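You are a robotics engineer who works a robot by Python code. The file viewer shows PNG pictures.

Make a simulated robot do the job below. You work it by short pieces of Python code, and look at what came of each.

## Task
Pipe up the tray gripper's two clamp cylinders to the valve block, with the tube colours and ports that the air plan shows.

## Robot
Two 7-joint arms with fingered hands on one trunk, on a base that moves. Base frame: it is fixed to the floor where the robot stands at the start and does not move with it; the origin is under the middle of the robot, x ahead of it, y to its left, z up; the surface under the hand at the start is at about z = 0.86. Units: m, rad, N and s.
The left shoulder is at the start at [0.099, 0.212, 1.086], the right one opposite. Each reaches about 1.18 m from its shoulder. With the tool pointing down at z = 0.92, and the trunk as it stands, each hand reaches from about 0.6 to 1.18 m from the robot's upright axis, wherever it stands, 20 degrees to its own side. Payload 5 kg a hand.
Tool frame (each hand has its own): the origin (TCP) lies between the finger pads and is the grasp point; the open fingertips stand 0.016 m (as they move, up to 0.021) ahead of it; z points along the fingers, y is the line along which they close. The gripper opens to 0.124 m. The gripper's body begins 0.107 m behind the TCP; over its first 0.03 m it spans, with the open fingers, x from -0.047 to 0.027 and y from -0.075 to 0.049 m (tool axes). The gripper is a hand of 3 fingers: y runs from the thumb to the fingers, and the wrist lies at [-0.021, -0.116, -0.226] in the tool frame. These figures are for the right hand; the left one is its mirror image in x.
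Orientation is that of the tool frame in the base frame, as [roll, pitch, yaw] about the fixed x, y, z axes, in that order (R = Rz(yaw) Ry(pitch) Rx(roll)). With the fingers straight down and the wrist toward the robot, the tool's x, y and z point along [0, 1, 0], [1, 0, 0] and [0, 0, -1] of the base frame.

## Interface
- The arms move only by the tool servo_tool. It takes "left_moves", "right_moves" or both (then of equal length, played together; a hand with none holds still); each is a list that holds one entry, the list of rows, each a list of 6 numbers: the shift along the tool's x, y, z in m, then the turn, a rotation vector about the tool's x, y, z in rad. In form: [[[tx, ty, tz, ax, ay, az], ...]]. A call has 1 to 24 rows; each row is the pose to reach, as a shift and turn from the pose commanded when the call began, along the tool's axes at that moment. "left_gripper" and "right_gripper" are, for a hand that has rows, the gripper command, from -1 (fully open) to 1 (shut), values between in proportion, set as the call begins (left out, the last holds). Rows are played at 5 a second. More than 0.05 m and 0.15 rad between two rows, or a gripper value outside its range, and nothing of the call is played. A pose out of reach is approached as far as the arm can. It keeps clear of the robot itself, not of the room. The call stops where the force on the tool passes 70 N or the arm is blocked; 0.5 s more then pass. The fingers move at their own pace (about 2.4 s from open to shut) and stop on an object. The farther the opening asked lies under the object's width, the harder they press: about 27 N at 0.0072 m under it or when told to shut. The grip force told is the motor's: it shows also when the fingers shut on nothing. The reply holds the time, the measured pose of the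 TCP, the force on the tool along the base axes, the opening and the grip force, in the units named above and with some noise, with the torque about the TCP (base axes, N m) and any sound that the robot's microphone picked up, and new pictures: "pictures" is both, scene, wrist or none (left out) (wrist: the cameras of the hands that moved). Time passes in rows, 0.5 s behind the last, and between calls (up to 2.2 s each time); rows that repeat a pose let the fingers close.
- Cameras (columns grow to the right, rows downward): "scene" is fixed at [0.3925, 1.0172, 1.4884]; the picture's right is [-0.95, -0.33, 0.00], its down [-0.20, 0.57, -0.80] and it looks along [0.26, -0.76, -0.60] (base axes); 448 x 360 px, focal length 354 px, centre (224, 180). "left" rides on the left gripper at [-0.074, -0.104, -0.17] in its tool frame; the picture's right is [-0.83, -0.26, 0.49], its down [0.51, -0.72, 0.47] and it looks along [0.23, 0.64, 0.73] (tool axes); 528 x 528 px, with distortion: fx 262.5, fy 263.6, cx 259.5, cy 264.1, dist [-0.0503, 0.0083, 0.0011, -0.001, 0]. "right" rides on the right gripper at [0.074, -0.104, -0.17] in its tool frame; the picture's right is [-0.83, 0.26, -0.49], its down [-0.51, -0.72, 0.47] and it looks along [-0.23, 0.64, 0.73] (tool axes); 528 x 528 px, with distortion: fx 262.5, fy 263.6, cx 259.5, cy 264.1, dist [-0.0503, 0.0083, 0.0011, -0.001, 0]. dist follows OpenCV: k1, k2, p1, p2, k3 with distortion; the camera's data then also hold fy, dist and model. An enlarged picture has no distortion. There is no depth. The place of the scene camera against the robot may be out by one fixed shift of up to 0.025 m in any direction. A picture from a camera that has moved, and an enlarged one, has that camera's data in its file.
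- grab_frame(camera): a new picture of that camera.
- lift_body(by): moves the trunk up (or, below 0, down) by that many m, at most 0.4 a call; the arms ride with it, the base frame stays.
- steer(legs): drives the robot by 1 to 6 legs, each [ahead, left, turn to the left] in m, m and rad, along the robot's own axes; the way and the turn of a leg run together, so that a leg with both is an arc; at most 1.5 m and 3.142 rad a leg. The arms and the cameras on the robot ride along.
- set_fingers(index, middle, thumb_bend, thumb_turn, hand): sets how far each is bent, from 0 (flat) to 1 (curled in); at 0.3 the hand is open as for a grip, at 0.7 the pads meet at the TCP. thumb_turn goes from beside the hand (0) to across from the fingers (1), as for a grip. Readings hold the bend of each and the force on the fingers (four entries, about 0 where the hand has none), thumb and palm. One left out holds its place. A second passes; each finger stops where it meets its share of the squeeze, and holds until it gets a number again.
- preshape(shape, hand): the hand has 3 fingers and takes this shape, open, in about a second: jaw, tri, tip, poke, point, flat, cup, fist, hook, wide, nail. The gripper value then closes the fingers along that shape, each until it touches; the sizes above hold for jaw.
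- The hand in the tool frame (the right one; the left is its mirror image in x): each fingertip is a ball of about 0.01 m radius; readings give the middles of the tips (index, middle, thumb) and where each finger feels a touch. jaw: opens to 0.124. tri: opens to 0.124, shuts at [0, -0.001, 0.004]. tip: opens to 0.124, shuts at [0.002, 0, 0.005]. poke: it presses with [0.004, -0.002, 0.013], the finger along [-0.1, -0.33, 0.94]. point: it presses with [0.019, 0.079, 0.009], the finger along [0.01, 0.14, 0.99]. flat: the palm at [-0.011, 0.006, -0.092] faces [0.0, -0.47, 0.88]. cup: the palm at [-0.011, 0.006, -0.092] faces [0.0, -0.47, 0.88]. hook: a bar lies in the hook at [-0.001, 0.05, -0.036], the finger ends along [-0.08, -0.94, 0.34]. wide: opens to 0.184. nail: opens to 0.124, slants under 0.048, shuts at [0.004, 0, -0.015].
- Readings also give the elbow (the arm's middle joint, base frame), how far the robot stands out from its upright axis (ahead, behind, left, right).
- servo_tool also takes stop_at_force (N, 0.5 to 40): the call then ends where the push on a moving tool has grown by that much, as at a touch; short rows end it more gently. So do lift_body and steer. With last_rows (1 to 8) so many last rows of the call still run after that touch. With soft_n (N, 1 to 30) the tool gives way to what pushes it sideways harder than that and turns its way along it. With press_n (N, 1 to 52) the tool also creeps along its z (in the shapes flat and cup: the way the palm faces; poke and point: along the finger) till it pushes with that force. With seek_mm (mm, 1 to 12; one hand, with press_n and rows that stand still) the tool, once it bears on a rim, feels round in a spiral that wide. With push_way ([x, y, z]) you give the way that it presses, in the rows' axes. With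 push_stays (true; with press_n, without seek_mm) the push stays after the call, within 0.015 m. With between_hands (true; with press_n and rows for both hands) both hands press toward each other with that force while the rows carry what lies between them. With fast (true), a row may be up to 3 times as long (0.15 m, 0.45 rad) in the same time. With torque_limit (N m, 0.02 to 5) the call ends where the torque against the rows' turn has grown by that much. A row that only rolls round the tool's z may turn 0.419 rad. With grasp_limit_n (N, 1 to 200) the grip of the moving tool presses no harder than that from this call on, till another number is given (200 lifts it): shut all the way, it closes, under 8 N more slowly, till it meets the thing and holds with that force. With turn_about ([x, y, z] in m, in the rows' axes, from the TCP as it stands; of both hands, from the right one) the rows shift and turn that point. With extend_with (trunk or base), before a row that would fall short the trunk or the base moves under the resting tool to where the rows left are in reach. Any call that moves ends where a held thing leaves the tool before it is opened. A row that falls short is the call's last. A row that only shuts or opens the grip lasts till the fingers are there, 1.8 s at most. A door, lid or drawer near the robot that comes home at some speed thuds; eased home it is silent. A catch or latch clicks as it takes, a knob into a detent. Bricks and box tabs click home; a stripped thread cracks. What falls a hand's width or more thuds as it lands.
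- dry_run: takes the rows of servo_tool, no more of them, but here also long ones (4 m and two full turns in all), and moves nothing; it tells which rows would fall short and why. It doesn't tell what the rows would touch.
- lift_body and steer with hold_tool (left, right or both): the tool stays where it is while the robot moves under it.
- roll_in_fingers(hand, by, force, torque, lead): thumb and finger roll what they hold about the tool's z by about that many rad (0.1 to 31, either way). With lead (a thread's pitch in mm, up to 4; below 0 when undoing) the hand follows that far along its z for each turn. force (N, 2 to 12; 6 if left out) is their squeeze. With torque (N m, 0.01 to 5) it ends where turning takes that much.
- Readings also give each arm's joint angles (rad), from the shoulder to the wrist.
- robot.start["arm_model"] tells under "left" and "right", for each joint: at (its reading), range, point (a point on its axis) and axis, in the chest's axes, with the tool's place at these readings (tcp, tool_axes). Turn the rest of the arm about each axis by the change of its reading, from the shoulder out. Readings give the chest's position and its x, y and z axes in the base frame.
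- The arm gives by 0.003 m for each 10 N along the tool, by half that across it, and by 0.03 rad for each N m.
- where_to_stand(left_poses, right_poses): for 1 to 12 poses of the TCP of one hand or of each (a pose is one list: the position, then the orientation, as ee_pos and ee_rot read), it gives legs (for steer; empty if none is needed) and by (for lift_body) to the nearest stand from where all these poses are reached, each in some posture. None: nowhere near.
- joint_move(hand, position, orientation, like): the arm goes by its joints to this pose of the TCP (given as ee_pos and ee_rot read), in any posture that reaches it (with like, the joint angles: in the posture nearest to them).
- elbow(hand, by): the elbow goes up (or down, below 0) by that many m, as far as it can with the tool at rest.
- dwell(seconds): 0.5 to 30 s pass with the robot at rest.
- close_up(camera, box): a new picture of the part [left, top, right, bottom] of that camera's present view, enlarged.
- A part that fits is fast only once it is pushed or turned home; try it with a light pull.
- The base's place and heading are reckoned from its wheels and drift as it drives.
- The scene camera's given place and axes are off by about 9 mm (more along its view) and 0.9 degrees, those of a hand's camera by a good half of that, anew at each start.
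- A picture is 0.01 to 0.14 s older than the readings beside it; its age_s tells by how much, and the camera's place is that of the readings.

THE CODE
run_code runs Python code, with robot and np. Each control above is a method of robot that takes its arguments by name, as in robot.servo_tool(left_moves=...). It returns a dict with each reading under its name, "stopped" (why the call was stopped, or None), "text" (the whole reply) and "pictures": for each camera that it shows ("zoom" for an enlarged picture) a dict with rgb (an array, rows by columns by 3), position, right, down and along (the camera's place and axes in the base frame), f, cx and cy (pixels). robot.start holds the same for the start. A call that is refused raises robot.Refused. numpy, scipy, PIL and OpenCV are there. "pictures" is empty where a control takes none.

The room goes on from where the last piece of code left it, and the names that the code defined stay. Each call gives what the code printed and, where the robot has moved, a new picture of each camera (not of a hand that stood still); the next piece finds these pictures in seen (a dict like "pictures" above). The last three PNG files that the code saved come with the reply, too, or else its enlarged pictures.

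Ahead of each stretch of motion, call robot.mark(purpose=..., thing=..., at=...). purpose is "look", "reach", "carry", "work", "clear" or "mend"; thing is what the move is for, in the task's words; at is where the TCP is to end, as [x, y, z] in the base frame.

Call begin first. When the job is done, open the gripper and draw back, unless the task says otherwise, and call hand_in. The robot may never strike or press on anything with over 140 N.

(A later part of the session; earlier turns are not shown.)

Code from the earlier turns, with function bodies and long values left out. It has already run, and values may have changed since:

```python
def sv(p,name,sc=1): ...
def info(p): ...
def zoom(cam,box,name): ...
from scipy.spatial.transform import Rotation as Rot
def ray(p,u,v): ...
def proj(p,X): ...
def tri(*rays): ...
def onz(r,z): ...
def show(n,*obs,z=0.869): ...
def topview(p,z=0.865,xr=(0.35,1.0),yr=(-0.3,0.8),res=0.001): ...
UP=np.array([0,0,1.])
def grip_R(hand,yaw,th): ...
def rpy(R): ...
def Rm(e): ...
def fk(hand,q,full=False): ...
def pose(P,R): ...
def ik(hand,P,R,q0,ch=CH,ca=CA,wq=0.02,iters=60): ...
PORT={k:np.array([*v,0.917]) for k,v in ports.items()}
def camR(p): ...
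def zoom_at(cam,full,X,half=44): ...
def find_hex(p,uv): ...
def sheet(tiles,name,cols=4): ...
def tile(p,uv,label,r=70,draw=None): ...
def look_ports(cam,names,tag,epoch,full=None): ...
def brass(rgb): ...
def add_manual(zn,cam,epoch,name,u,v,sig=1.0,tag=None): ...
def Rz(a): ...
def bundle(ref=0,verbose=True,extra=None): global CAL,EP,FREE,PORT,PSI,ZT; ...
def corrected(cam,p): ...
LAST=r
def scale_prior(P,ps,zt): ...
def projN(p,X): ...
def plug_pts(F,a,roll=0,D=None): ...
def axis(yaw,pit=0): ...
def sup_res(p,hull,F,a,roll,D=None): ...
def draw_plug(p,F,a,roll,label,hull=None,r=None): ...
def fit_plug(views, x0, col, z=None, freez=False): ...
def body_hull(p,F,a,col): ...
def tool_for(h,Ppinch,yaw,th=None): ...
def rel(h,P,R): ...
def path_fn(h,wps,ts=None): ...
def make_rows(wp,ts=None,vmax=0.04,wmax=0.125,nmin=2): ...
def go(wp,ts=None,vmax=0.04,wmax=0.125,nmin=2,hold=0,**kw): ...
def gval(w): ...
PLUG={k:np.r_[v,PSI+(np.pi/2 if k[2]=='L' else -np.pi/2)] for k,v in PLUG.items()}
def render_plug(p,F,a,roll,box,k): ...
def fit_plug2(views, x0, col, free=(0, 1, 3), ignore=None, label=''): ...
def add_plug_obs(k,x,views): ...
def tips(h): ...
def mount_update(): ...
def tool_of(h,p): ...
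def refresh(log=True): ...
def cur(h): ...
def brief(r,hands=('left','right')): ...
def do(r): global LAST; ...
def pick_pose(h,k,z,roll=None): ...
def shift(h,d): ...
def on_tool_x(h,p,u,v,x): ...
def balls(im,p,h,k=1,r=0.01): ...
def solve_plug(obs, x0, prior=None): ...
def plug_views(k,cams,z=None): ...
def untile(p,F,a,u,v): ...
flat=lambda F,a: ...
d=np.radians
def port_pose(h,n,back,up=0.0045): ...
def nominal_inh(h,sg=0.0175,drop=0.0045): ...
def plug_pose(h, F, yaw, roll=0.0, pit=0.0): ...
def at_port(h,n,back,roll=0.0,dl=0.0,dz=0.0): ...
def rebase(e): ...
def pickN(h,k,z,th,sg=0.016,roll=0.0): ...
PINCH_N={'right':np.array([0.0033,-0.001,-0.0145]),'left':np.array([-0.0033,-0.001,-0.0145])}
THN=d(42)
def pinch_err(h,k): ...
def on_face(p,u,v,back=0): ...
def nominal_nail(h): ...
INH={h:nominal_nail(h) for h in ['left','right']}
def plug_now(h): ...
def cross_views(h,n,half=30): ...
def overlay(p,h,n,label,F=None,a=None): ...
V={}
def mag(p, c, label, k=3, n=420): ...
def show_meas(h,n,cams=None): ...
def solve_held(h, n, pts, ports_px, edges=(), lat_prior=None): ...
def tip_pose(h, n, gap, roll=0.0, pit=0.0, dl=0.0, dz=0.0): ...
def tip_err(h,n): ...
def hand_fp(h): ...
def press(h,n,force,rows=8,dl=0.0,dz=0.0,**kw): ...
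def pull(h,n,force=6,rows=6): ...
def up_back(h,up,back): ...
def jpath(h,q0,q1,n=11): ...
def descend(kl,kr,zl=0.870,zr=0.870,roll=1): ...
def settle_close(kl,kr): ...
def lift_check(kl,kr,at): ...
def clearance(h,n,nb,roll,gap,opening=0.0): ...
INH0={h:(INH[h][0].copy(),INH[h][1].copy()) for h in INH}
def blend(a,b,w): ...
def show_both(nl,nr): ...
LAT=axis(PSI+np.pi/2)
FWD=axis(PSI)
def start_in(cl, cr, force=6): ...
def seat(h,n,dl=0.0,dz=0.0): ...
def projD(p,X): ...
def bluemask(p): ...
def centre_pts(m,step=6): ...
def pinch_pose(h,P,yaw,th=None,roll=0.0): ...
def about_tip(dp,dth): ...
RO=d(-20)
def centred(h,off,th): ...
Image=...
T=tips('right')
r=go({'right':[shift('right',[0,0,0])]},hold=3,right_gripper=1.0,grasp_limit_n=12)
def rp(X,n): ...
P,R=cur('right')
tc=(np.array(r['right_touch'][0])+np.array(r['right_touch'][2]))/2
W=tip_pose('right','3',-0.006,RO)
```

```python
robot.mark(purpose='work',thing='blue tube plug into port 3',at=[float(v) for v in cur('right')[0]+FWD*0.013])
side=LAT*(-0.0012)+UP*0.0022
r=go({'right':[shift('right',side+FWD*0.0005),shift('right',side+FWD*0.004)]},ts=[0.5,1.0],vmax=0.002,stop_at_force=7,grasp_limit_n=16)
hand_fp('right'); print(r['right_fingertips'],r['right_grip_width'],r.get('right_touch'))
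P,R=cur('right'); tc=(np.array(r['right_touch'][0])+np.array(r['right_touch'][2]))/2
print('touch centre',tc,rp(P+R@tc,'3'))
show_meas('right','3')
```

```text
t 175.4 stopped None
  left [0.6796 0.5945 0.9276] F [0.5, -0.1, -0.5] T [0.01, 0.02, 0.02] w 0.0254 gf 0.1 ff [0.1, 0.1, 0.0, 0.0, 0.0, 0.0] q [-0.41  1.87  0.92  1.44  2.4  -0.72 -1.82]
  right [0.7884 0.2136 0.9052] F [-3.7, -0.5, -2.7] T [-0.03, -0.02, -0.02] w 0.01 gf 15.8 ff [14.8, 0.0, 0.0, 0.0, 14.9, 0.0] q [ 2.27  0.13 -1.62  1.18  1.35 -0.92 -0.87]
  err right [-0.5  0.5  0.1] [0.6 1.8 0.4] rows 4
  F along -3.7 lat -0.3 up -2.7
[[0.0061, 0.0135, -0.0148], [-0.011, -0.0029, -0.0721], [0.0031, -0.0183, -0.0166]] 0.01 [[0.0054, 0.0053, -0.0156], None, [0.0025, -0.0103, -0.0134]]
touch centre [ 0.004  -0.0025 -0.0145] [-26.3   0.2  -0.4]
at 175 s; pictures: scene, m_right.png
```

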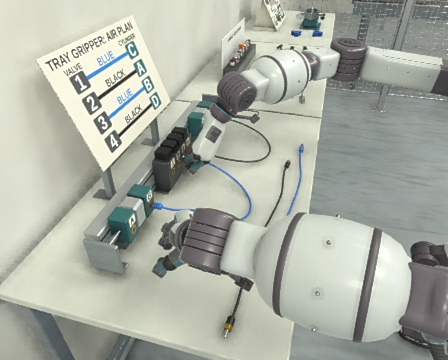

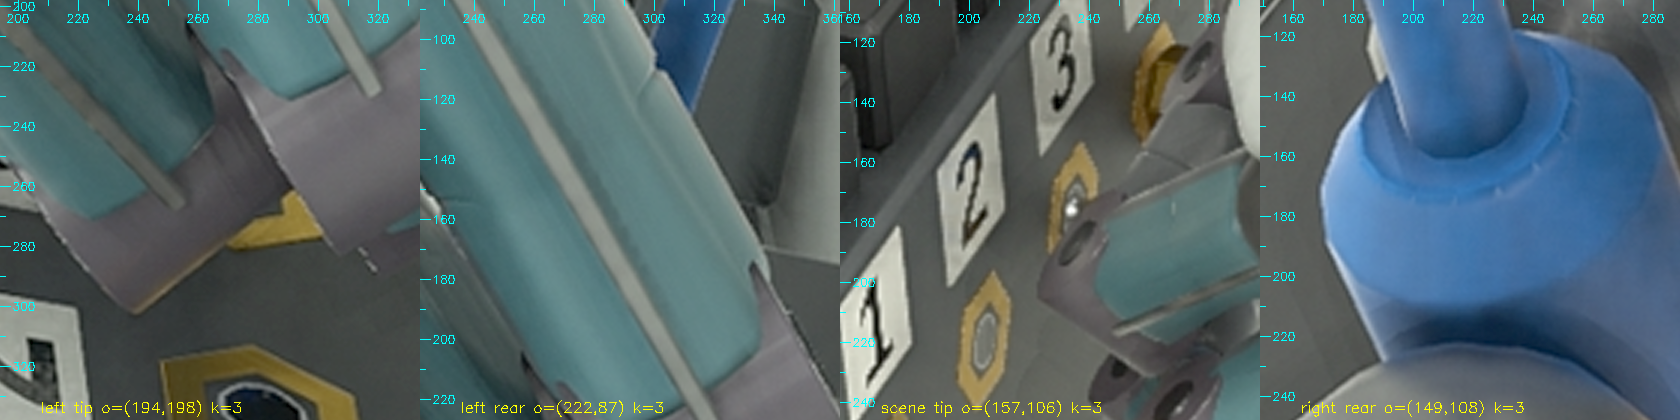

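```python
r=seat('right','3',dz=-0.0004)
print(r['text'][:200]); print(r['right_fingertips'],r['right_grip_width'],r.get('right_touch'))
show_meas('right','3')
```

```text
t 177.4 stopped None
  left [0.6782 0.5935 0.9309] F [-0.1, 0.0, 1.0] T [0.0, -0.03, 0.01] w 0.0254 gf 0.1 ff [0.0, 0.1, 0.1, 0.0, 0.0, 0.0] q [-0.41  1.87  0.92  1.44  2.4  -0.72 -1.82]
  right [0.7995 0.2143 0.9068] F [-15.3, -5.4, -1.2] T [0.05, -0.19, -0.03] w 0.0095 gf 27.0 ff [25.6, 0.1, 0.0, 0.0, 28.9, 0.0] q [ 2.26  0.12 -1.61  1.12  1.36 -0.91 -0.91]
  > heard: snap
  tip right 3 along 19.9 lat 1.2 up 1.4 yaw 1.6 pitch 2.8 fingers [0.0091, 0.0123, -0.0149] [0.0049, -0.0179, -0.0175]
  F along -15.6 lat -4.4 up -1.2
t 178.8 stopped None
  left [0.6795 0.5943 0.9287] F [0.0, 0.2, -0.1] T [0.02, -0.01, -0.01] w 0.0254 gf 0.0 ff [0.0, 0.0, 0.0, 0.0, 0.1, 0.0] q [-0.41  1.87  0.92  1.44  2.4  -0.72 -1.83]
  right [0.7976 0.2122 0.9052] F [6.9, -0.8, 3.4] T [0.04, 0.05, -0.11] w 0.0075 gf 26.8 ff [21.0, 0.0, 0.0, 0.0, 24.4, 0.0] q [ 2.26  0.13 -1.6   1.15  1.35 -0.92 -0.89]
  tip right 3 along 17.9 lat -0.8 up -0.2 yaw 1.5 pitch 2.8 fingers [0.0095, 0.0121, -0.0141] [0.0021, -0.0175, -0.0161]
  F along 6.8 lat -1.2 up 3.4
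time_s: 178.8
left_ee_pos: [0.6805, 0.595, 0.9275]
left_ee_rot: [3.131, -0.713, 0.231]
left_ft_force: [0.0, 0.2, -0.1]
left_mean force: [-0.25, -0.05, 0.19]
left_ft_torque: [0.02, -0.01, -0.01]
left_g
[[0.0095, 0.0121, -0.0141], [-0.011, -0.0029, -0.0721], [0.0021, -0.0175, -0.0161]] 0.0075 [[0.0086, 0.0065, -0.0147], None, [0.0023, -0.0084, -0.0142]]
at 179 s; pictures: scene, right, m_right.png
```

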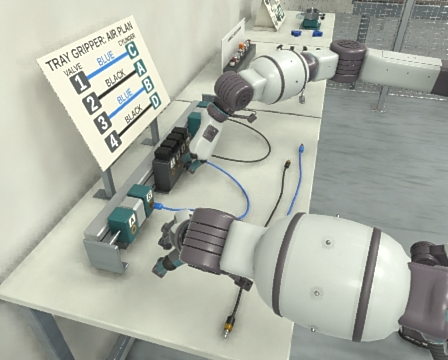

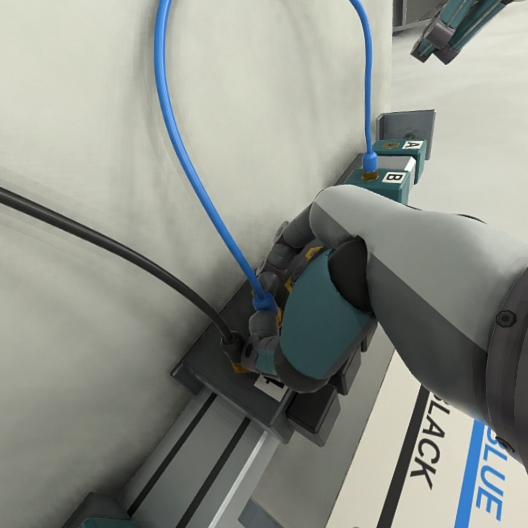

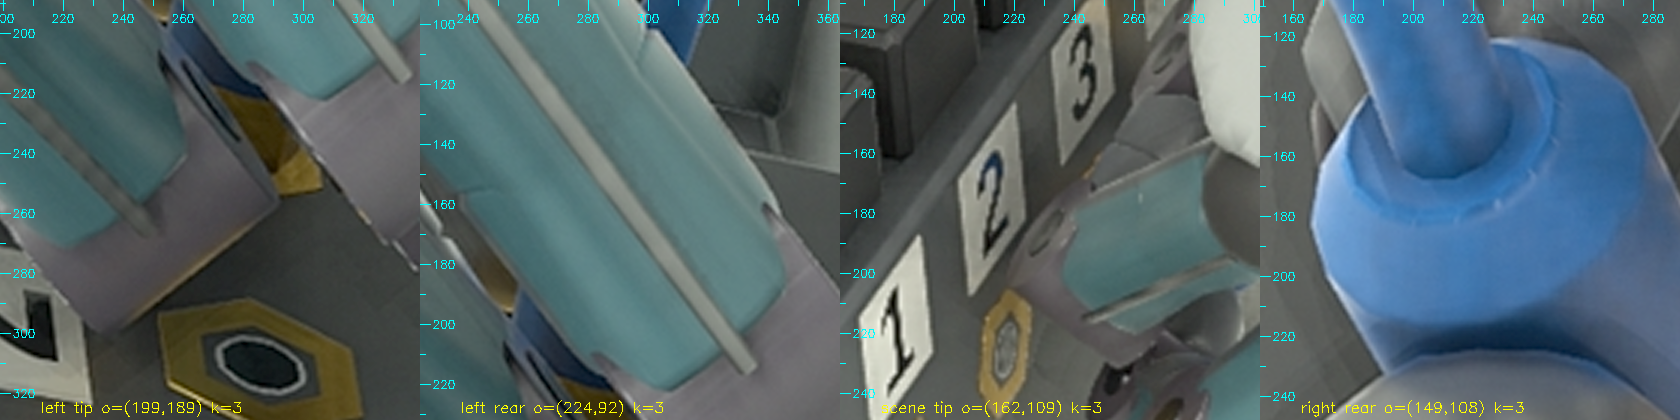

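```python
tiles=[]
for k,col in [('K2L','K'),('K2R','K'),('B2R','B')]:
    vs=plug_views(k,['scene'])
    x,c,t=fit_plug2(vs,[*PLUG[k],0,ZT,0],col,free=(0,1,2,3),label=k); print(k,np.round(x,4),np.degrees(x[2]),c); tiles+=t
sheet(tiles,'x.png',3)
sc=corrected('scene',robot.grab_frame(camera='scene')['pictures']['scene'])
Image.fromarray(topview(sc)).save('top.png')
THING='second black tube'
HR=pickN('right','K2R',0.912,THN,0.015,d(1)); HL=pickN('left','K2L',0.912,THN,0.015,d(1))
print(HR[0],HL[0])
def dry(wp,ts=None):
    rows=make_rows(wp,ts); r=robot.dry_run(**rows); print({k:len(v[0]) for k,v in rows.items()}, r['text'][:900]); return rows
P,R=cur('right'); 
w1=(P+UP*0.035-FWD*0.018,R)
mid=pinch_pose('right',[0.64,0.14,0.99],d(-45),THN,d(-5))
wpR=[w1,mid,HR]
PL,RL=cur('left')
wpL=[(PL+UP*0.005,RL),pinch_pose('left',[0.585,0.64,0.965],d(52)),HL]
rows=dry({'left':wpL,'right':wpR},[0.18,0.6,1.0])
```

```text
K2L [0.5065 0.6687 1.5773 0.3031 0.8672 0.    ] 90.37413424924814 10.57961438936695
K2R [ 0.5091  0.0703 -1.6016  0.7287  0.8672  0.    ] -91.76522215293451 10.781934045424645
B2R [ 0.4844 -0.0375 -1.5111  0.5758  0.8672  0.    ] -86.57790308256561 30.315084010873314
[0.5093 0.0768 0.9035] [0.5074 0.6658 0.9035]
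Traceback (most recent call last):
  File "code112", line 19, in <module>
    rows=dry({'left':wpL,'right':wpR},[0.18,0.6,1.0])
  File "code112", line 12, in dry
    rows=make_rows(wp,ts); r=robot.dry_run(**rows); print({k:len(v[0]) for k,v in rows.items()}, r['text'][:900]); return rows
  File "code18", line 27, in make_rows
    raise ValueError('too long')
ValueError: too long
at 179 s; pictures: x.png, top.png
```

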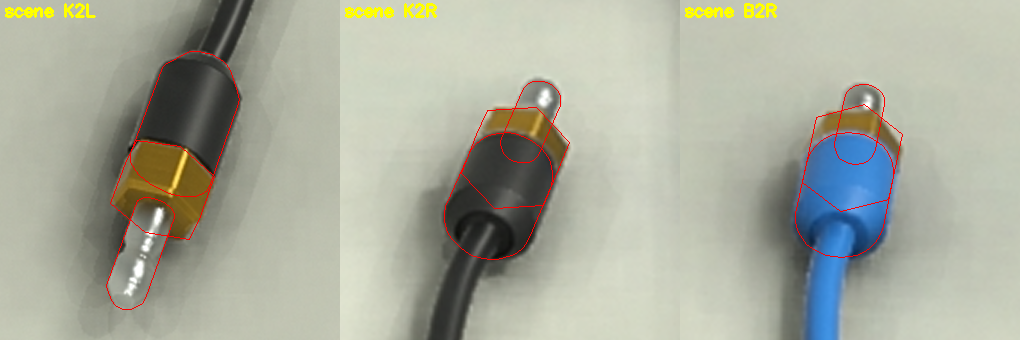

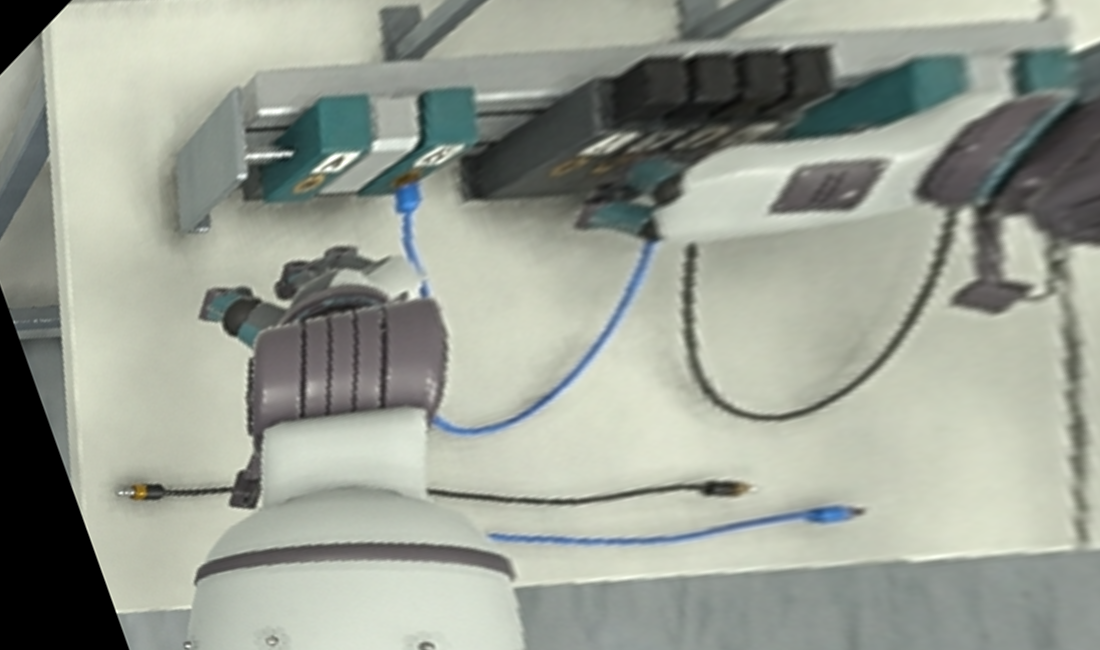

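```python
PLUG['K2L']=np.array([0.5065,0.6687,1.577]); PLUG['K2R']=np.array([0.5091,0.0703,-1.595]); PLUG['B2R']=np.array([0.4844,-0.0375,-1.511])
HR=pickN('right','K2R',0.912,THN,0.015,d(1)); HL=pickN('left','K2L',0.912,THN,0.015,d(1))
for h,w in [('right',[w1,mid,HR]),('left',wpL)]:
    pr=cur(h)
    for x in w:
        print(h,np.round(x[0],3),round(np.linalg.norm(x[0]-pr[0]),3),round(Rot.from_matrix(x[1]@pr[1].T).magnitude(),2)); pr=x
```

```text
right [0.78  0.211 0.94 ] 0.039 0.0
right [0.649 0.132 0.981] 0.159 0.89
right [0.51  0.073 0.903] 0.169 0.82
left [0.68  0.594 0.934] 0.005 0.0
left [0.593 0.649 0.956] 0.105 0.68
left [0.507 0.666 0.903] 0.102 0.65
at 179 s; pictures: none, as the robot has not moved
```

```python
P,R=cur('right'); PL,RL=cur('left')
w1=(P+UP*0.030-FWD*0.016,R)
mid=pinch_pose('right',[0.66,0.15,0.985],d(-33),THN,d(-8))
wpR=[w1,mid,HR]
wpL=[pinch_pose('left',[0.655,0.598,0.944],d(19)),pinch_pose('left',[0.585,0.64,0.955],d(48)),HL]
for ts in ([0.17,0.52,1.0],[0.15,0.5,1.0]):
    try:
        rows=dry({'left':wpL,'right':wpR},ts); TS=ts; break
    except ValueError as e: print(ts,e)
```

```text
{'left_moves': 24, 'right_moves': 24} every row is in reach
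left fingertips at the last pose, as now bent (base frame): [[0.532, 0.651, 0.913], [0.504, 0.636, 0.955], [0.484, 0.652, 0.914]]
right fingertips at the last pose, as now bent (base frame): [[0.522, 0.089, 0.908], [0.507, 0.112, 0.964], [0.493, 0.086, 0.915]]
at 179 s; pictures: scene
```

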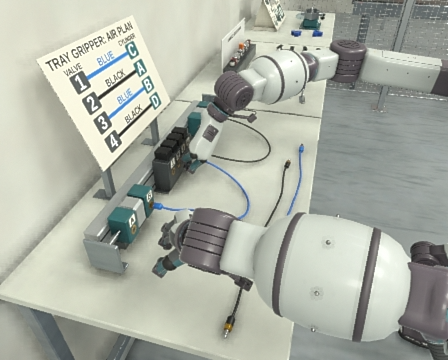

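```python
P,R=cur('right'); out=-R[:,2]*0.7+np.cross(FWD,R[:,1])*0.3*np.sign(np.cross(FWD,R[:,1])[2]); out/=np.linalg.norm(out); print(out)
robot.mark(purpose='clear',thing='blue tube plug in port 3',at=[float(v) for v in P+out*0.04])
r=go({'right':[(P+out*0.0003,R),(P+out*0.04,R)]},ts=[0.35,1.0],vmax=0.018,nmin=6,right_gripper=gval(0.017))
print(r['right_fingertips'],r['right_grip_width'],r.get('right_touch'))
```

```text
[-0.5146  0.2557  0.8184]
t 182.2 stopped None
  left [0.679  0.5944 0.9289] F [0.1, -0.4, -0.5] T [-0.01, -0.04, 0.01] w 0.0254 gf 0.1 ff [0.0, 0.0, 0.1, 0.1, 0.1, 0.0] q [-0.41  1.87  0.92  1.44  2.4  -0.72 -1.83]
  right [0.7743 0.223  0.9397] F [0.3, -0.1, 0.3] T [0.01, 0.03, -0.04] w 0.0179 gf 0.2 ff [0.0, 0.0, 0.1, 0.0, 0.1, 0.1] q [ 2.29  0.13 -1.58  1.21  1.34 -0.96 -0.84]
  err right [-2.7  0.6  1.8] [ 2.  -2.7  6.1] rows 6
[[0.0052, 0.0192, -0.0149], [-0.0127, -0.0037, -0.0572], [0.0029, -0.02, -0.0175]] 0.0179 None
at 182 s; pictures: scene, right
```

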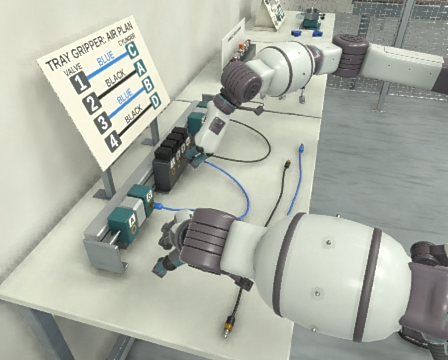

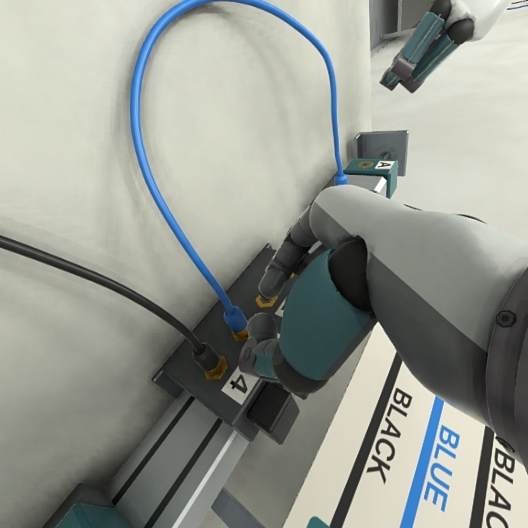

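```python
tl=[]
for cam in ['left','scene']:
    full=robot.grab_frame(camera=cam)['pictures'][cam]; p=zoom_at(cam,corrected(cam,full),PORT['3']-FWD*0.01,half=26 if cam=='left' else 22); tl.append(np.asarray(p['rgb']).astype(np.uint8))
im=np.zeros((528,1056,3),np.uint8); im[:,:528]=tl[0]; im[:tl[1].shape[0],528:528+tl[1].shape[1]]=tl[1]; Image.fromarray(im).save('p3.png')
mid=pinch_pose('right',[0.635,0.145,0.975],d(-42),THN,d(-8))
wpR=[mid,HR]; wpL=[pinch_pose('left',[0.585,0.635,0.950],d(50)),HL]
rows=dry({'left':wpL,'right':wpR},[0.5,1.0])
```

```text
{'left_moves': 18, 'right_moves': 18} every row is in reach
left fingertips at the last pose, as now bent (base frame): [[0.532, 0.651, 0.912], [0.504, 0.636, 0.955], [0.485, 0.652, 0.914]]
right fingertips at the last pose, as now bent (base frame): [[0.531, 0.087, 0.911], [0.508, 0.103, 0.953], [0.492, 0.088, 0.913]]
at 182 s; pictures: scene, p3.png
```

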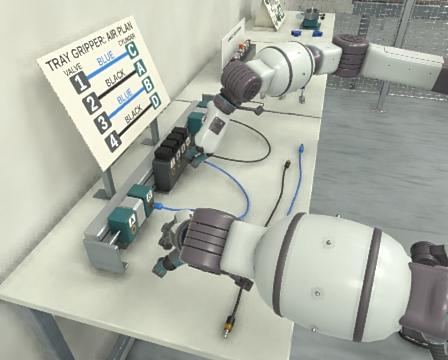

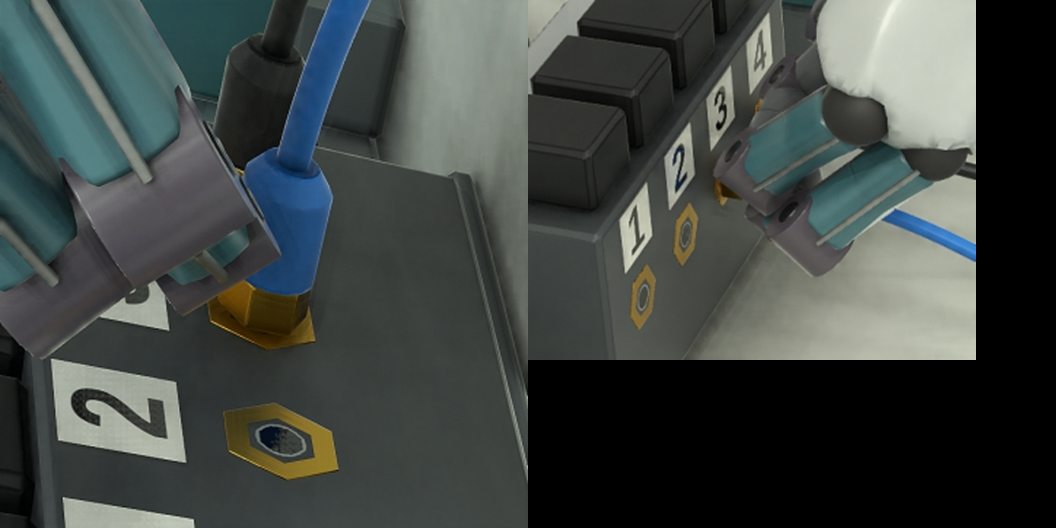

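```python
robot.mark(purpose='reach',thing=THING,at=[float(v) for v in HR[0]])
INH['left']=INH0['left']; INH['right']=INH0['right']
r=go({'left':wpL,'right':wpR},ts=[0.5,1.0],right_gripper=gval(0.026),left_gripper=gval(0.026))
tiles=[]
for h,k in [('left','K2L'),('right','K2R')]:
    vs=plug_views(k,[h])
    x,c,t=fit_plug2(vs,[*PLUG[k],0.3,ZT,0],'K',free=(0,1,2,3),label=k); print(k,np.round(x,4),np.degrees(x[2]),c,'was',PLUG[k]); tiles+=t; globals()['X'+k]=x
sheet(tiles,'x.png',2)
```

```text
t 186.3 stopped None
  left [0.5093 0.6639 0.9037] F [0.8, -0.1, 0.3] T [0.02, 0.0, 0.01] w 0.0255 gf 0.1 ff [0.0, 0.1, 0.0, 0.0, 0.0, 0.0] q [-0.04  1.67  0.61  2.04  0.66 -1.26  0.48]
  right [0.5125 0.072  0.9034] F [0.1, -0.4, -0.2] T [0.04, 0.02, 0.02] w 0.0263 gf 0.0 ff [0.1, 0.1, 0.1, 0.0, 0.0, 0.1] q [ 2.53  0.12 -1.91  1.85  1.18 -1.93  1.4 ]
  err left [ 1.7 -2.   0.2] [ 5.2 -1.4  2.7] rows 18
  err right [ 2.2 -1.1 -0. ] [-9.2  1.6 -4.7] rows 18
K2L [ 0.5054  0.6699  1.5084 -0.0753  0.8672  0.    ] 86.42624545064379 23.669611638741635 was [0.5065 0.6687 1.577 ]
K2R [ 0.5099  0.0705 -1.5152  0.0971  0.8672  0.    ] -86.81327127576604 19.38882874663222 was [ 0.5091  0.0703 -1.595 ]
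at 186 s; pictures: scene, right, left, x.png
```

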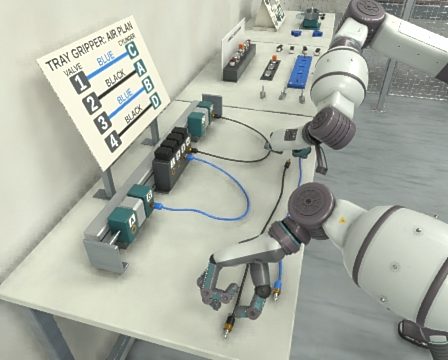

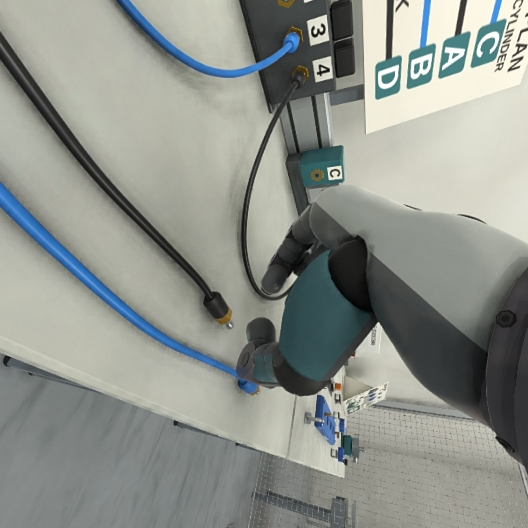

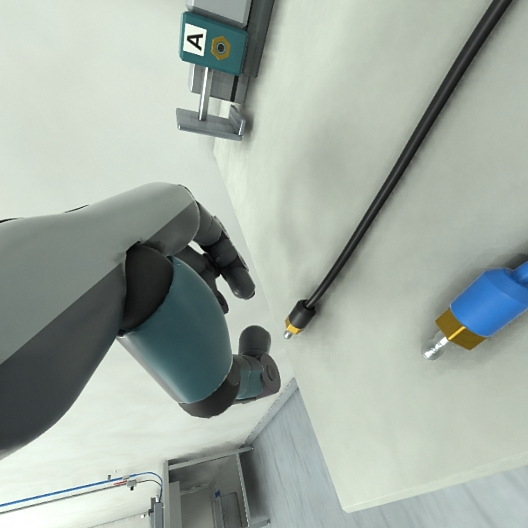

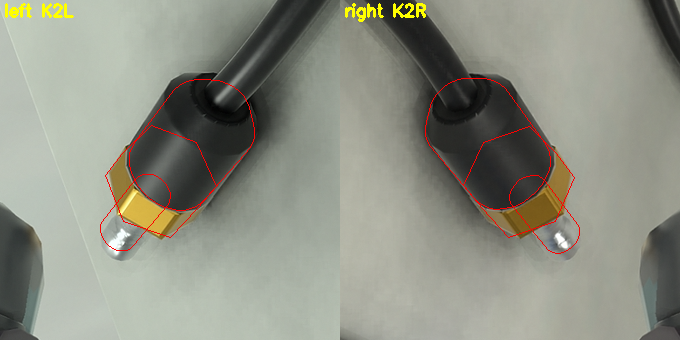

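```python
tiles=[]
for h,k,yw in [('left','K2L',d(90)),('right','K2R',d(-90.5))]:
    vs=plug_views(k,[h])
    x,c,t=fit_plug2(vs,[*PLUG[k][:2],yw,0.3,ZT,0],'K',free=(0,1,3),label=k); print(k,np.round(x,4),np.degrees(x[2]),c,'was',PLUG[k]); tiles+=t; globals()['X'+k]=x
    vs=plug_views(k,[h,'scene'])
    x,c,t=fit_plug2(vs,[*PLUG[k][:2],yw,0.3,ZT,0],'K',free=(0,1,2,3),label=k); print(k,np.round(x,4),np.degrees(x[2]),c); tiles+=t
sheet(tiles,'x.png',3)
pinch_err('left','K2L'); pinch_err('right','K2R')
```

```text
K2L [0.505  0.6701 1.5708 0.9307 0.8672 0.    ] 90.0 23.27651066719542 was [0.5065 0.6687 1.577 ]
K2L [0.5062 0.6694 1.4937 0.2776 0.8672 0.    ] 85.5841946889023 47.46315579200103
K2R [ 0.5094  0.0703 -1.5795  0.1337  0.8672  0.    ] -90.5 20.043936921752483 was [ 0.5091  0.0703 -1.595 ]
K2R [ 0.5093  0.0703 -1.5744  0.7749  0.8672  0.    ] -90.20377511797955 40.55509353660884
  pinch left s [-17.6 -18.3] lat [-25.5  20.7] up [44.3 45.7]
  pinch right s [-16.5 -15.8] lat [ 25.8 -20.8] up [43.6 46.4]
at 186 s; pictures: x.png
```

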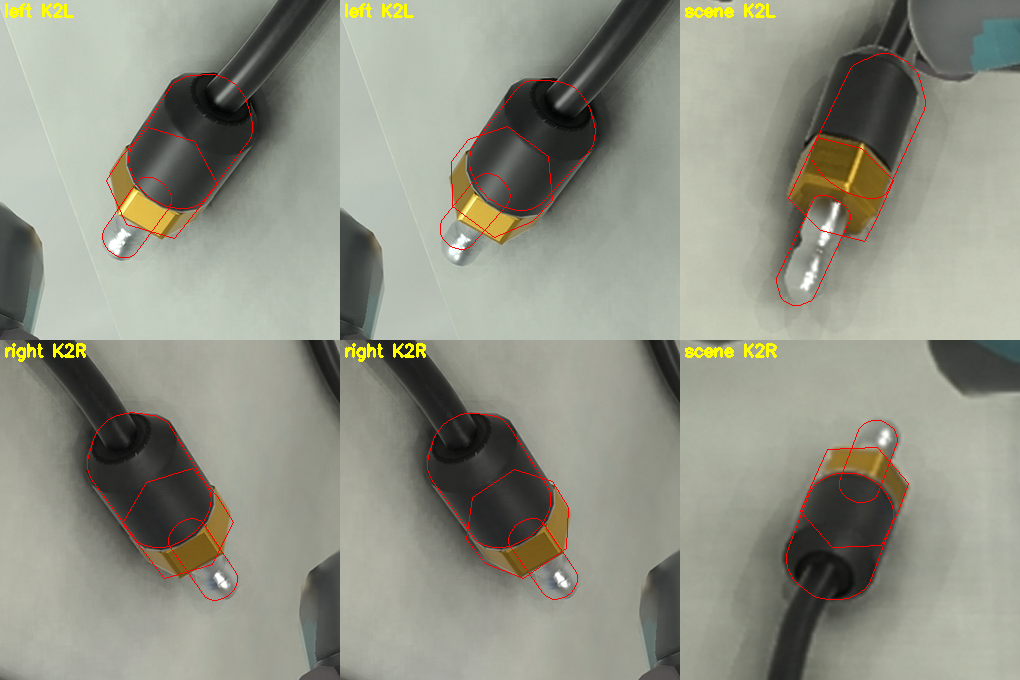

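```python
PLUG['K2L']=np.array([0.5054,0.6698,d(90)]); PLUG['K2R']=np.array([0.5094,0.0703,d(-90.5)])
r=descend('K2L','K2R')
print(r.get('left_touch'),r.get('right_touch'))
a=robot.close_up(camera='left',box=[215,265,303,353])['pictures']['zoom']; b=robot.close_up(camera='right',box=[215,265,303,353])['pictures']['zoom']
sheet([np.asarray(a['rgb']).astype(np.uint8),np.asarray(b['rgb']).astype(np.uint8)],'hold.png',2)
```

```text
t 189.4 stopped stopped in row 11 (right hand): the force on the tool changed by as much as was asked; the commanded pose now lies on the row's line, as far along as the tool got
  left [0.5068 0.6676 0.8626] F [0.4, -0.2, -0.6] T [0.0, 0.0, 0.02] w 0.0261 gf 0.1 ff [0.0, 0.1, 0.1, 0.0, 0.0, 0.0] q [-0.08  1.66  0.57  2.04  0.61 -1.21  0.54]
  right [0.5104 0.0764 0.8635] F [0.0, 0.1, 1.6] T [0.02, -0.05, 0.03] w 0.0257 gf 0.0 ff [1.6, 0.1, 0.0, 0.0, 0.0, 0.1] q [ 2.53  0.09 -1.99  1.86  1.18 -1.85  1.46]
  err left [0.3 0.7 1.2] [ 2.5  5.4 -1.1] rows 11
  err right [-0.2  3.3  2.1] [-1.1  2.3 -2.5] rows 11
  pinch left s [-14.5 -15.5] lat [-25.1  22.1] up [3.5 4.9]
  pinch right s [-17.6 -20. ] lat [ 23.8 -23.3] up [3.7 6.7]
None [[0.0092, 0.0188, -0.004], None, None]
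at 189 s; pictures: scene, right, left, hold.png
```

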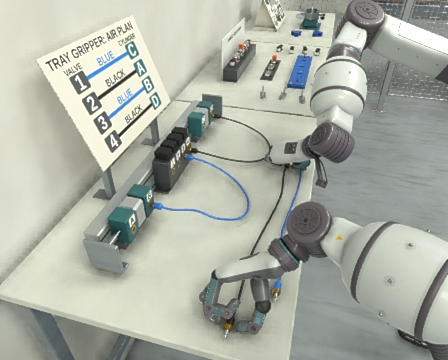

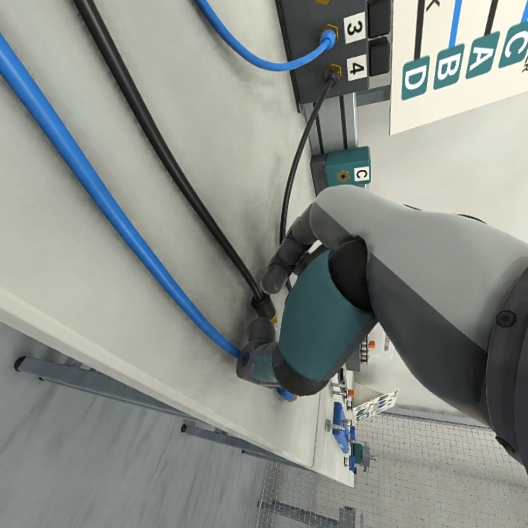

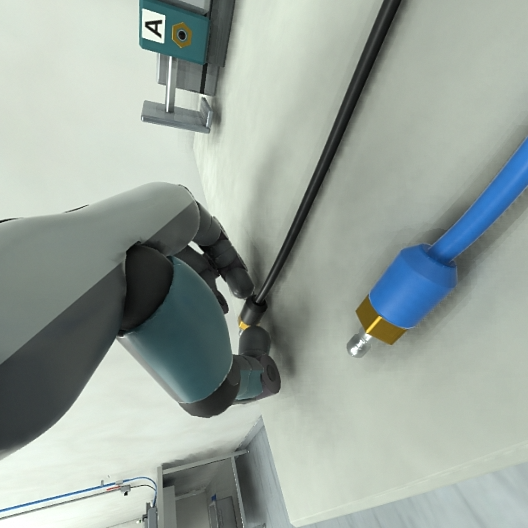

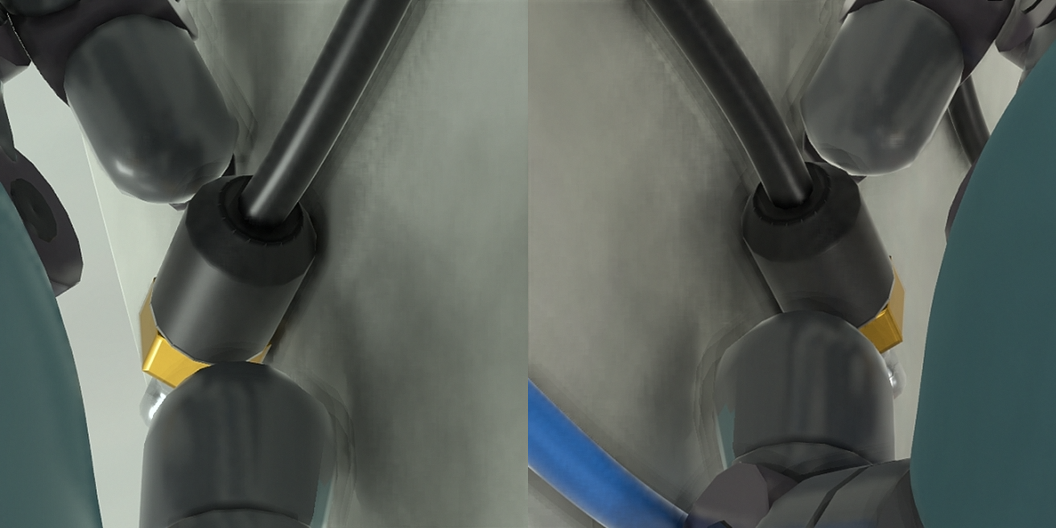

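```python
def about_pinch(h,yaw,roll,dxyz):
    P,R=cur(h); C=P+R@PINCH_N[h]; Rr=Rot.from_rotvec(axis(yaw)*roll*(-1 if h=='left' else 1)).as_matrix(); R2=Rr@R
    return C+np.array(dxyz)-R2@PINCH_N[h],R2
yl,yr=PLUG['K2L'][2],PLUG['K2R'][2]
WR=about_pinch('right',yr,d(3.2),axis(yr)*0.003+axis(yr+np.pi/2)*0.0008-UP*0.0019)
WL=about_pinch('left',yl,d(1.5),-axis(yl)*0.0005-UP*0.0013)
for h,W in [('left',WL),('right',WR)]:
    print(h,[round((W[0]+W[1]@np.array(t))[2]-ZT,4) for t in LAST[h+'_fingertips']])
r=go({'left':[WL],'right':[WR]},nmin=3); pinch_err('left','K2L'); pinch_err('right','K2R'); print(r.get('left_touch'),r.get('right_touch'))
```

```text
left [np.float64(0.0028), np.float64(0.0447), np.float64(0.003)]
right [np.float64(0.0031), np.float64(0.0451), np.float64(0.0035)]
t 190.4 stopped None
  left [0.506  0.6672 0.8623] F [-0.5, -1.1, 2.4] T [-0.05, 0.05, 0.0] w 0.0263 gf 0.1 ff [0.1, 0.0, 0.1, 0.1, 2.3, 0.1] q [-0.08  1.65  0.57  2.05  0.58 -1.2   0.56]
  right [0.5103 0.0729 0.8632] F [-1.4, 2.0, 5.6] T [0.06, 0.16, -0.04] w 0.0257 gf 0.1 ff [0.0, 0.0, 0.0, 0.0, 3.1, 0.0] q [ 2.53  0.09 -2.    1.88  1.14 -1.86  1.51]
  err left [-1.   0.1  1. ] [-6.5 -6.5 -1.2] rows 3
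  err right [-1.3 -0.4  1.5] [ 7.5 -2.2  2.5] rows 3
  pinch left s [-14.9 -15.6] lat [-24.   23.2] up [4.  5.5]
  pinch right s [-15.4 -16.2] lat [ 23.7 -23. ] up [5.4 5.9]
[None, None, [-0.0111, -0.0166, -0.006]] [None, None, [0.0097, -0.0169, -0.0066]]
at 190 s; pictures: scene, right
```

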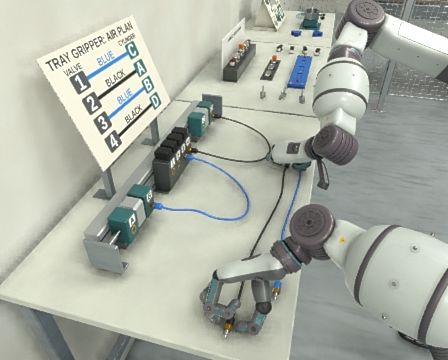

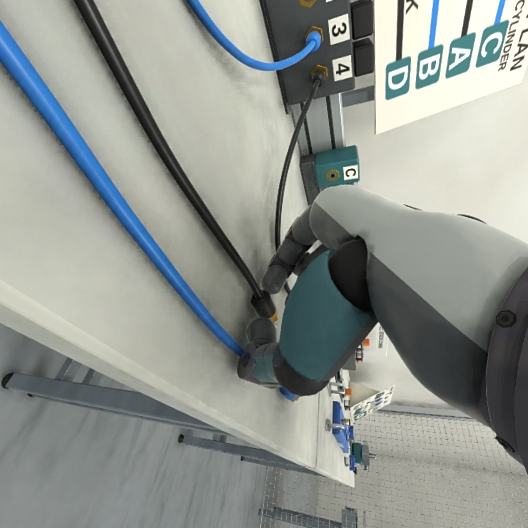

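```python
WR=about_pinch('right',yr,d(-2.1),axis(yr)*0.0005+axis(yr+np.pi/2)*0.0005-UP*0.0018)
r=go({'right':[WR]},nmin=2); pinch_err('right','K2R'); print(r.get('left_touch'),r.get('right_touch'))
```

```text
t 191.1 stopped None
  left [0.5058 0.6673 0.8622] F [0.0, 0.4, 1.6] T [-0.01, 0.01, 0.0] w 0.0263 gf 0.2 ff [0.0, 0.0, 0.1, 0.0, 2.2, 0.0] q [-0.08  1.65  0.57  2.05  0.57 -1.2   0.56]
  right [0.5112 0.0733 0.8629] F [-0.4, 1.9, 9.3] T [0.12, 0.11, -0.05] w 0.0261 gf 0.1 ff [2.5, 0.0, 0.1, 0.1, 6.5, 0.0] q [ 2.53  0.1  -1.99  1.87  1.16 -1.85  1.48]
  err right [0.7 0.8 1.6] [-0.1 -1.9 -4.6] rows 2
  pinch right s [-15.7 -14.5] lat [ 25.  -22.9] up [4.4 5.1]
[None, None, [-0.01, -0.0174, -0.0053]] [[0.0091, 0.0173, -0.0035], None, [0.0103, -0.0167, -0.007]]
at 191 s; pictures: scene
```

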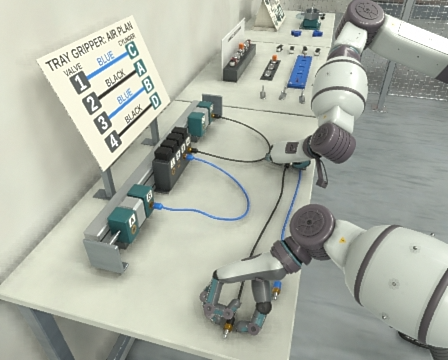

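```python
def shift_cmd(h,dxyz):
    # row relative to the commanded pose
    R=cur(h)[1]; return [float(v) for v in R.T@np.array(dxyz)]+[0.0,0.0,0.0]
```

```text
at 191 s; pictures: none, as the robot has not moved
```

```python
r=go({'left':[shift('left',[0,0,-0.0007])],'right':[shift('right',[0,0,0.0004])]},hold=2,left_gripper=1.0,right_gripper=1.0,grasp_limit_n=12)
pinch_err('left','K2L'); pinch_err('right','K2R'); print(r.get('left_touch'),r.get('right_touch')); print(r['left_fingertips'],r['right_fingertips'])
a=robot.close_up(camera='left',box=[215,265,303,353])['pictures']['zoom']; b=robot.close_up(camera='right',box=[215,265,303,353])['pictures']['zoom']
sheet([np.asarray(a['rgb']).astype(np.uint8),np.asarray(b['rgb']).astype(np.uint8)],'hold.png',2)
```

```text
t 192.6 stopped None
  left [0.506  0.666  0.8608] F [1.0, 1.3, 6.1] T [-0.06, -0.04, 0.01] w 0.0111 gf 12.2 ff [13.1, 0.1, 0.0, 0.1, 8.6, 0.0] q [-0.08  1.65  0.57  2.05  0.57 -1.2   0.56]
  right [0.5126 0.0727 0.8621] F [4.2, 0.1, 8.8] T [0.12, -0.08, -0.03] w 0.0131 gf 12.6 ff [15.8, 0.1, 0.0, 0.0, 7.0, 0.1] q [ 2.53  0.1  -2.    1.87  1.15 -1.85  1.48]
  err left [ 0.2 -1.3 -0.7] [-0.4 -2.3  2.2] rows 4
  err right [ 1.4 -0.5 -1.3] [-1.4 -6.6  0.7] rows 4
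  pinch left s [-18.4 -17.4] lat [-14.5  17.4] up [1.4 3. ]
  pinch right s [-15.6 -15.5] lat [ 17.4 -14.3] up [3.1 5.3]
[[-0.0049, 0.0069, -0.0074], None, [-0.0007, -0.0102, -0.0095]] [[0.0072, 0.0082, -0.0076], None, [0.0017, -0.0095, -0.0116]]
[[-0.0061, 0.0143, -0.0151], [0.013, -0.0049, -0.0624], [-0.0033, -0.0175, -0.0167]] [[0.0048, 0.0145, -0.0145], [-0.0121, -0.0048, -0.0622], [0.0022, -0.017, -0.017]]
at 193 s; pictures: scene, right, left, hold.png
```

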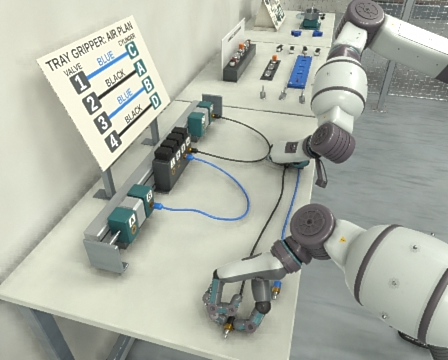

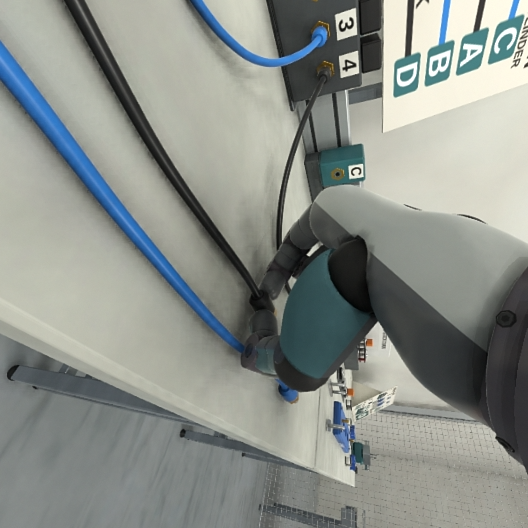

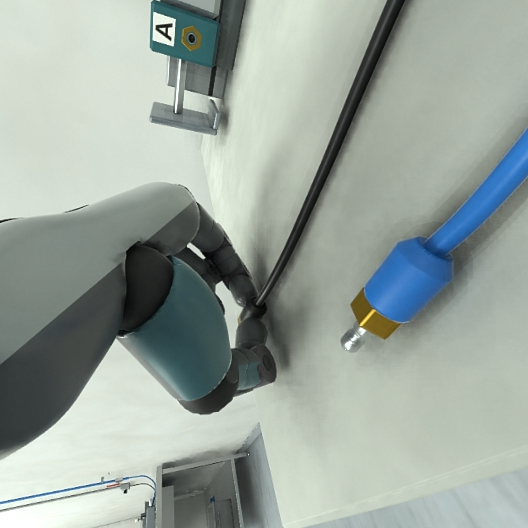

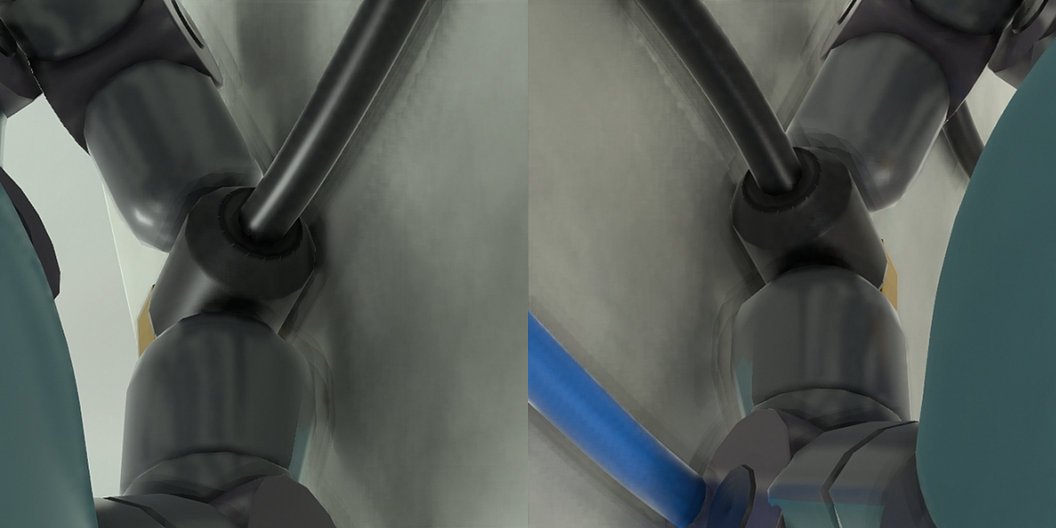

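```python
RO=d(-20)
r=lift_check('K2L','K2R',tip_pose('right','2',0.012,RO)[0]); print(r.get('left_touch'),r.get('right_touch'))
```

```text
t 193.9 stopped None
  left [0.5071 0.6629 0.8845] F [0.1, 0.5, -0.3] T [0.02, 0.02, -0.03] w 0.0097 gf 5.4 ff [4.9, 0.0, 0.1, 0.0, 4.8, 0.0] q [-0.04  1.65  0.58  2.06  0.61 -1.23  0.52]
  right [0.5096 0.0749 0.8822] F [-0.1, -0.4, -0.5] T [-0.03, 0.01, 0.03] w 0.0102 gf 5.6 ff [4.1, 0.0, 0.0, 0.0, 4.2, 0.0] q [ 2.55  0.1  -1.96  1.87  1.18 -1.87  1.46]
  err left [ 1.1 -0.1 -0.3] [ 2.9  2.3 -0.8] rows 4
  err right [-3.1 -0.8 -3.9] [-3.3  5.3  0.3] rows 4
[[-0.0056, 0.0125, -0.0142], [0.0131, -0.003, -0.07], [-0.003, -0.0184, -0.0165]] [[0.0059, 0.0137, -0.0151], [-0.0125, -0.0032, -0.0707], [0.0027, -0.0175, -0.0155]]
[[-0.0044, 0.0057, -0.0111], None, [-0.0045, -0.0101, -0.0129]] [[0.0052, 0.0067, -0.0116], None, [0.0046, -0.009, -0.0126]]
at 194 s; pictures: scene, right, left, hold.png
```

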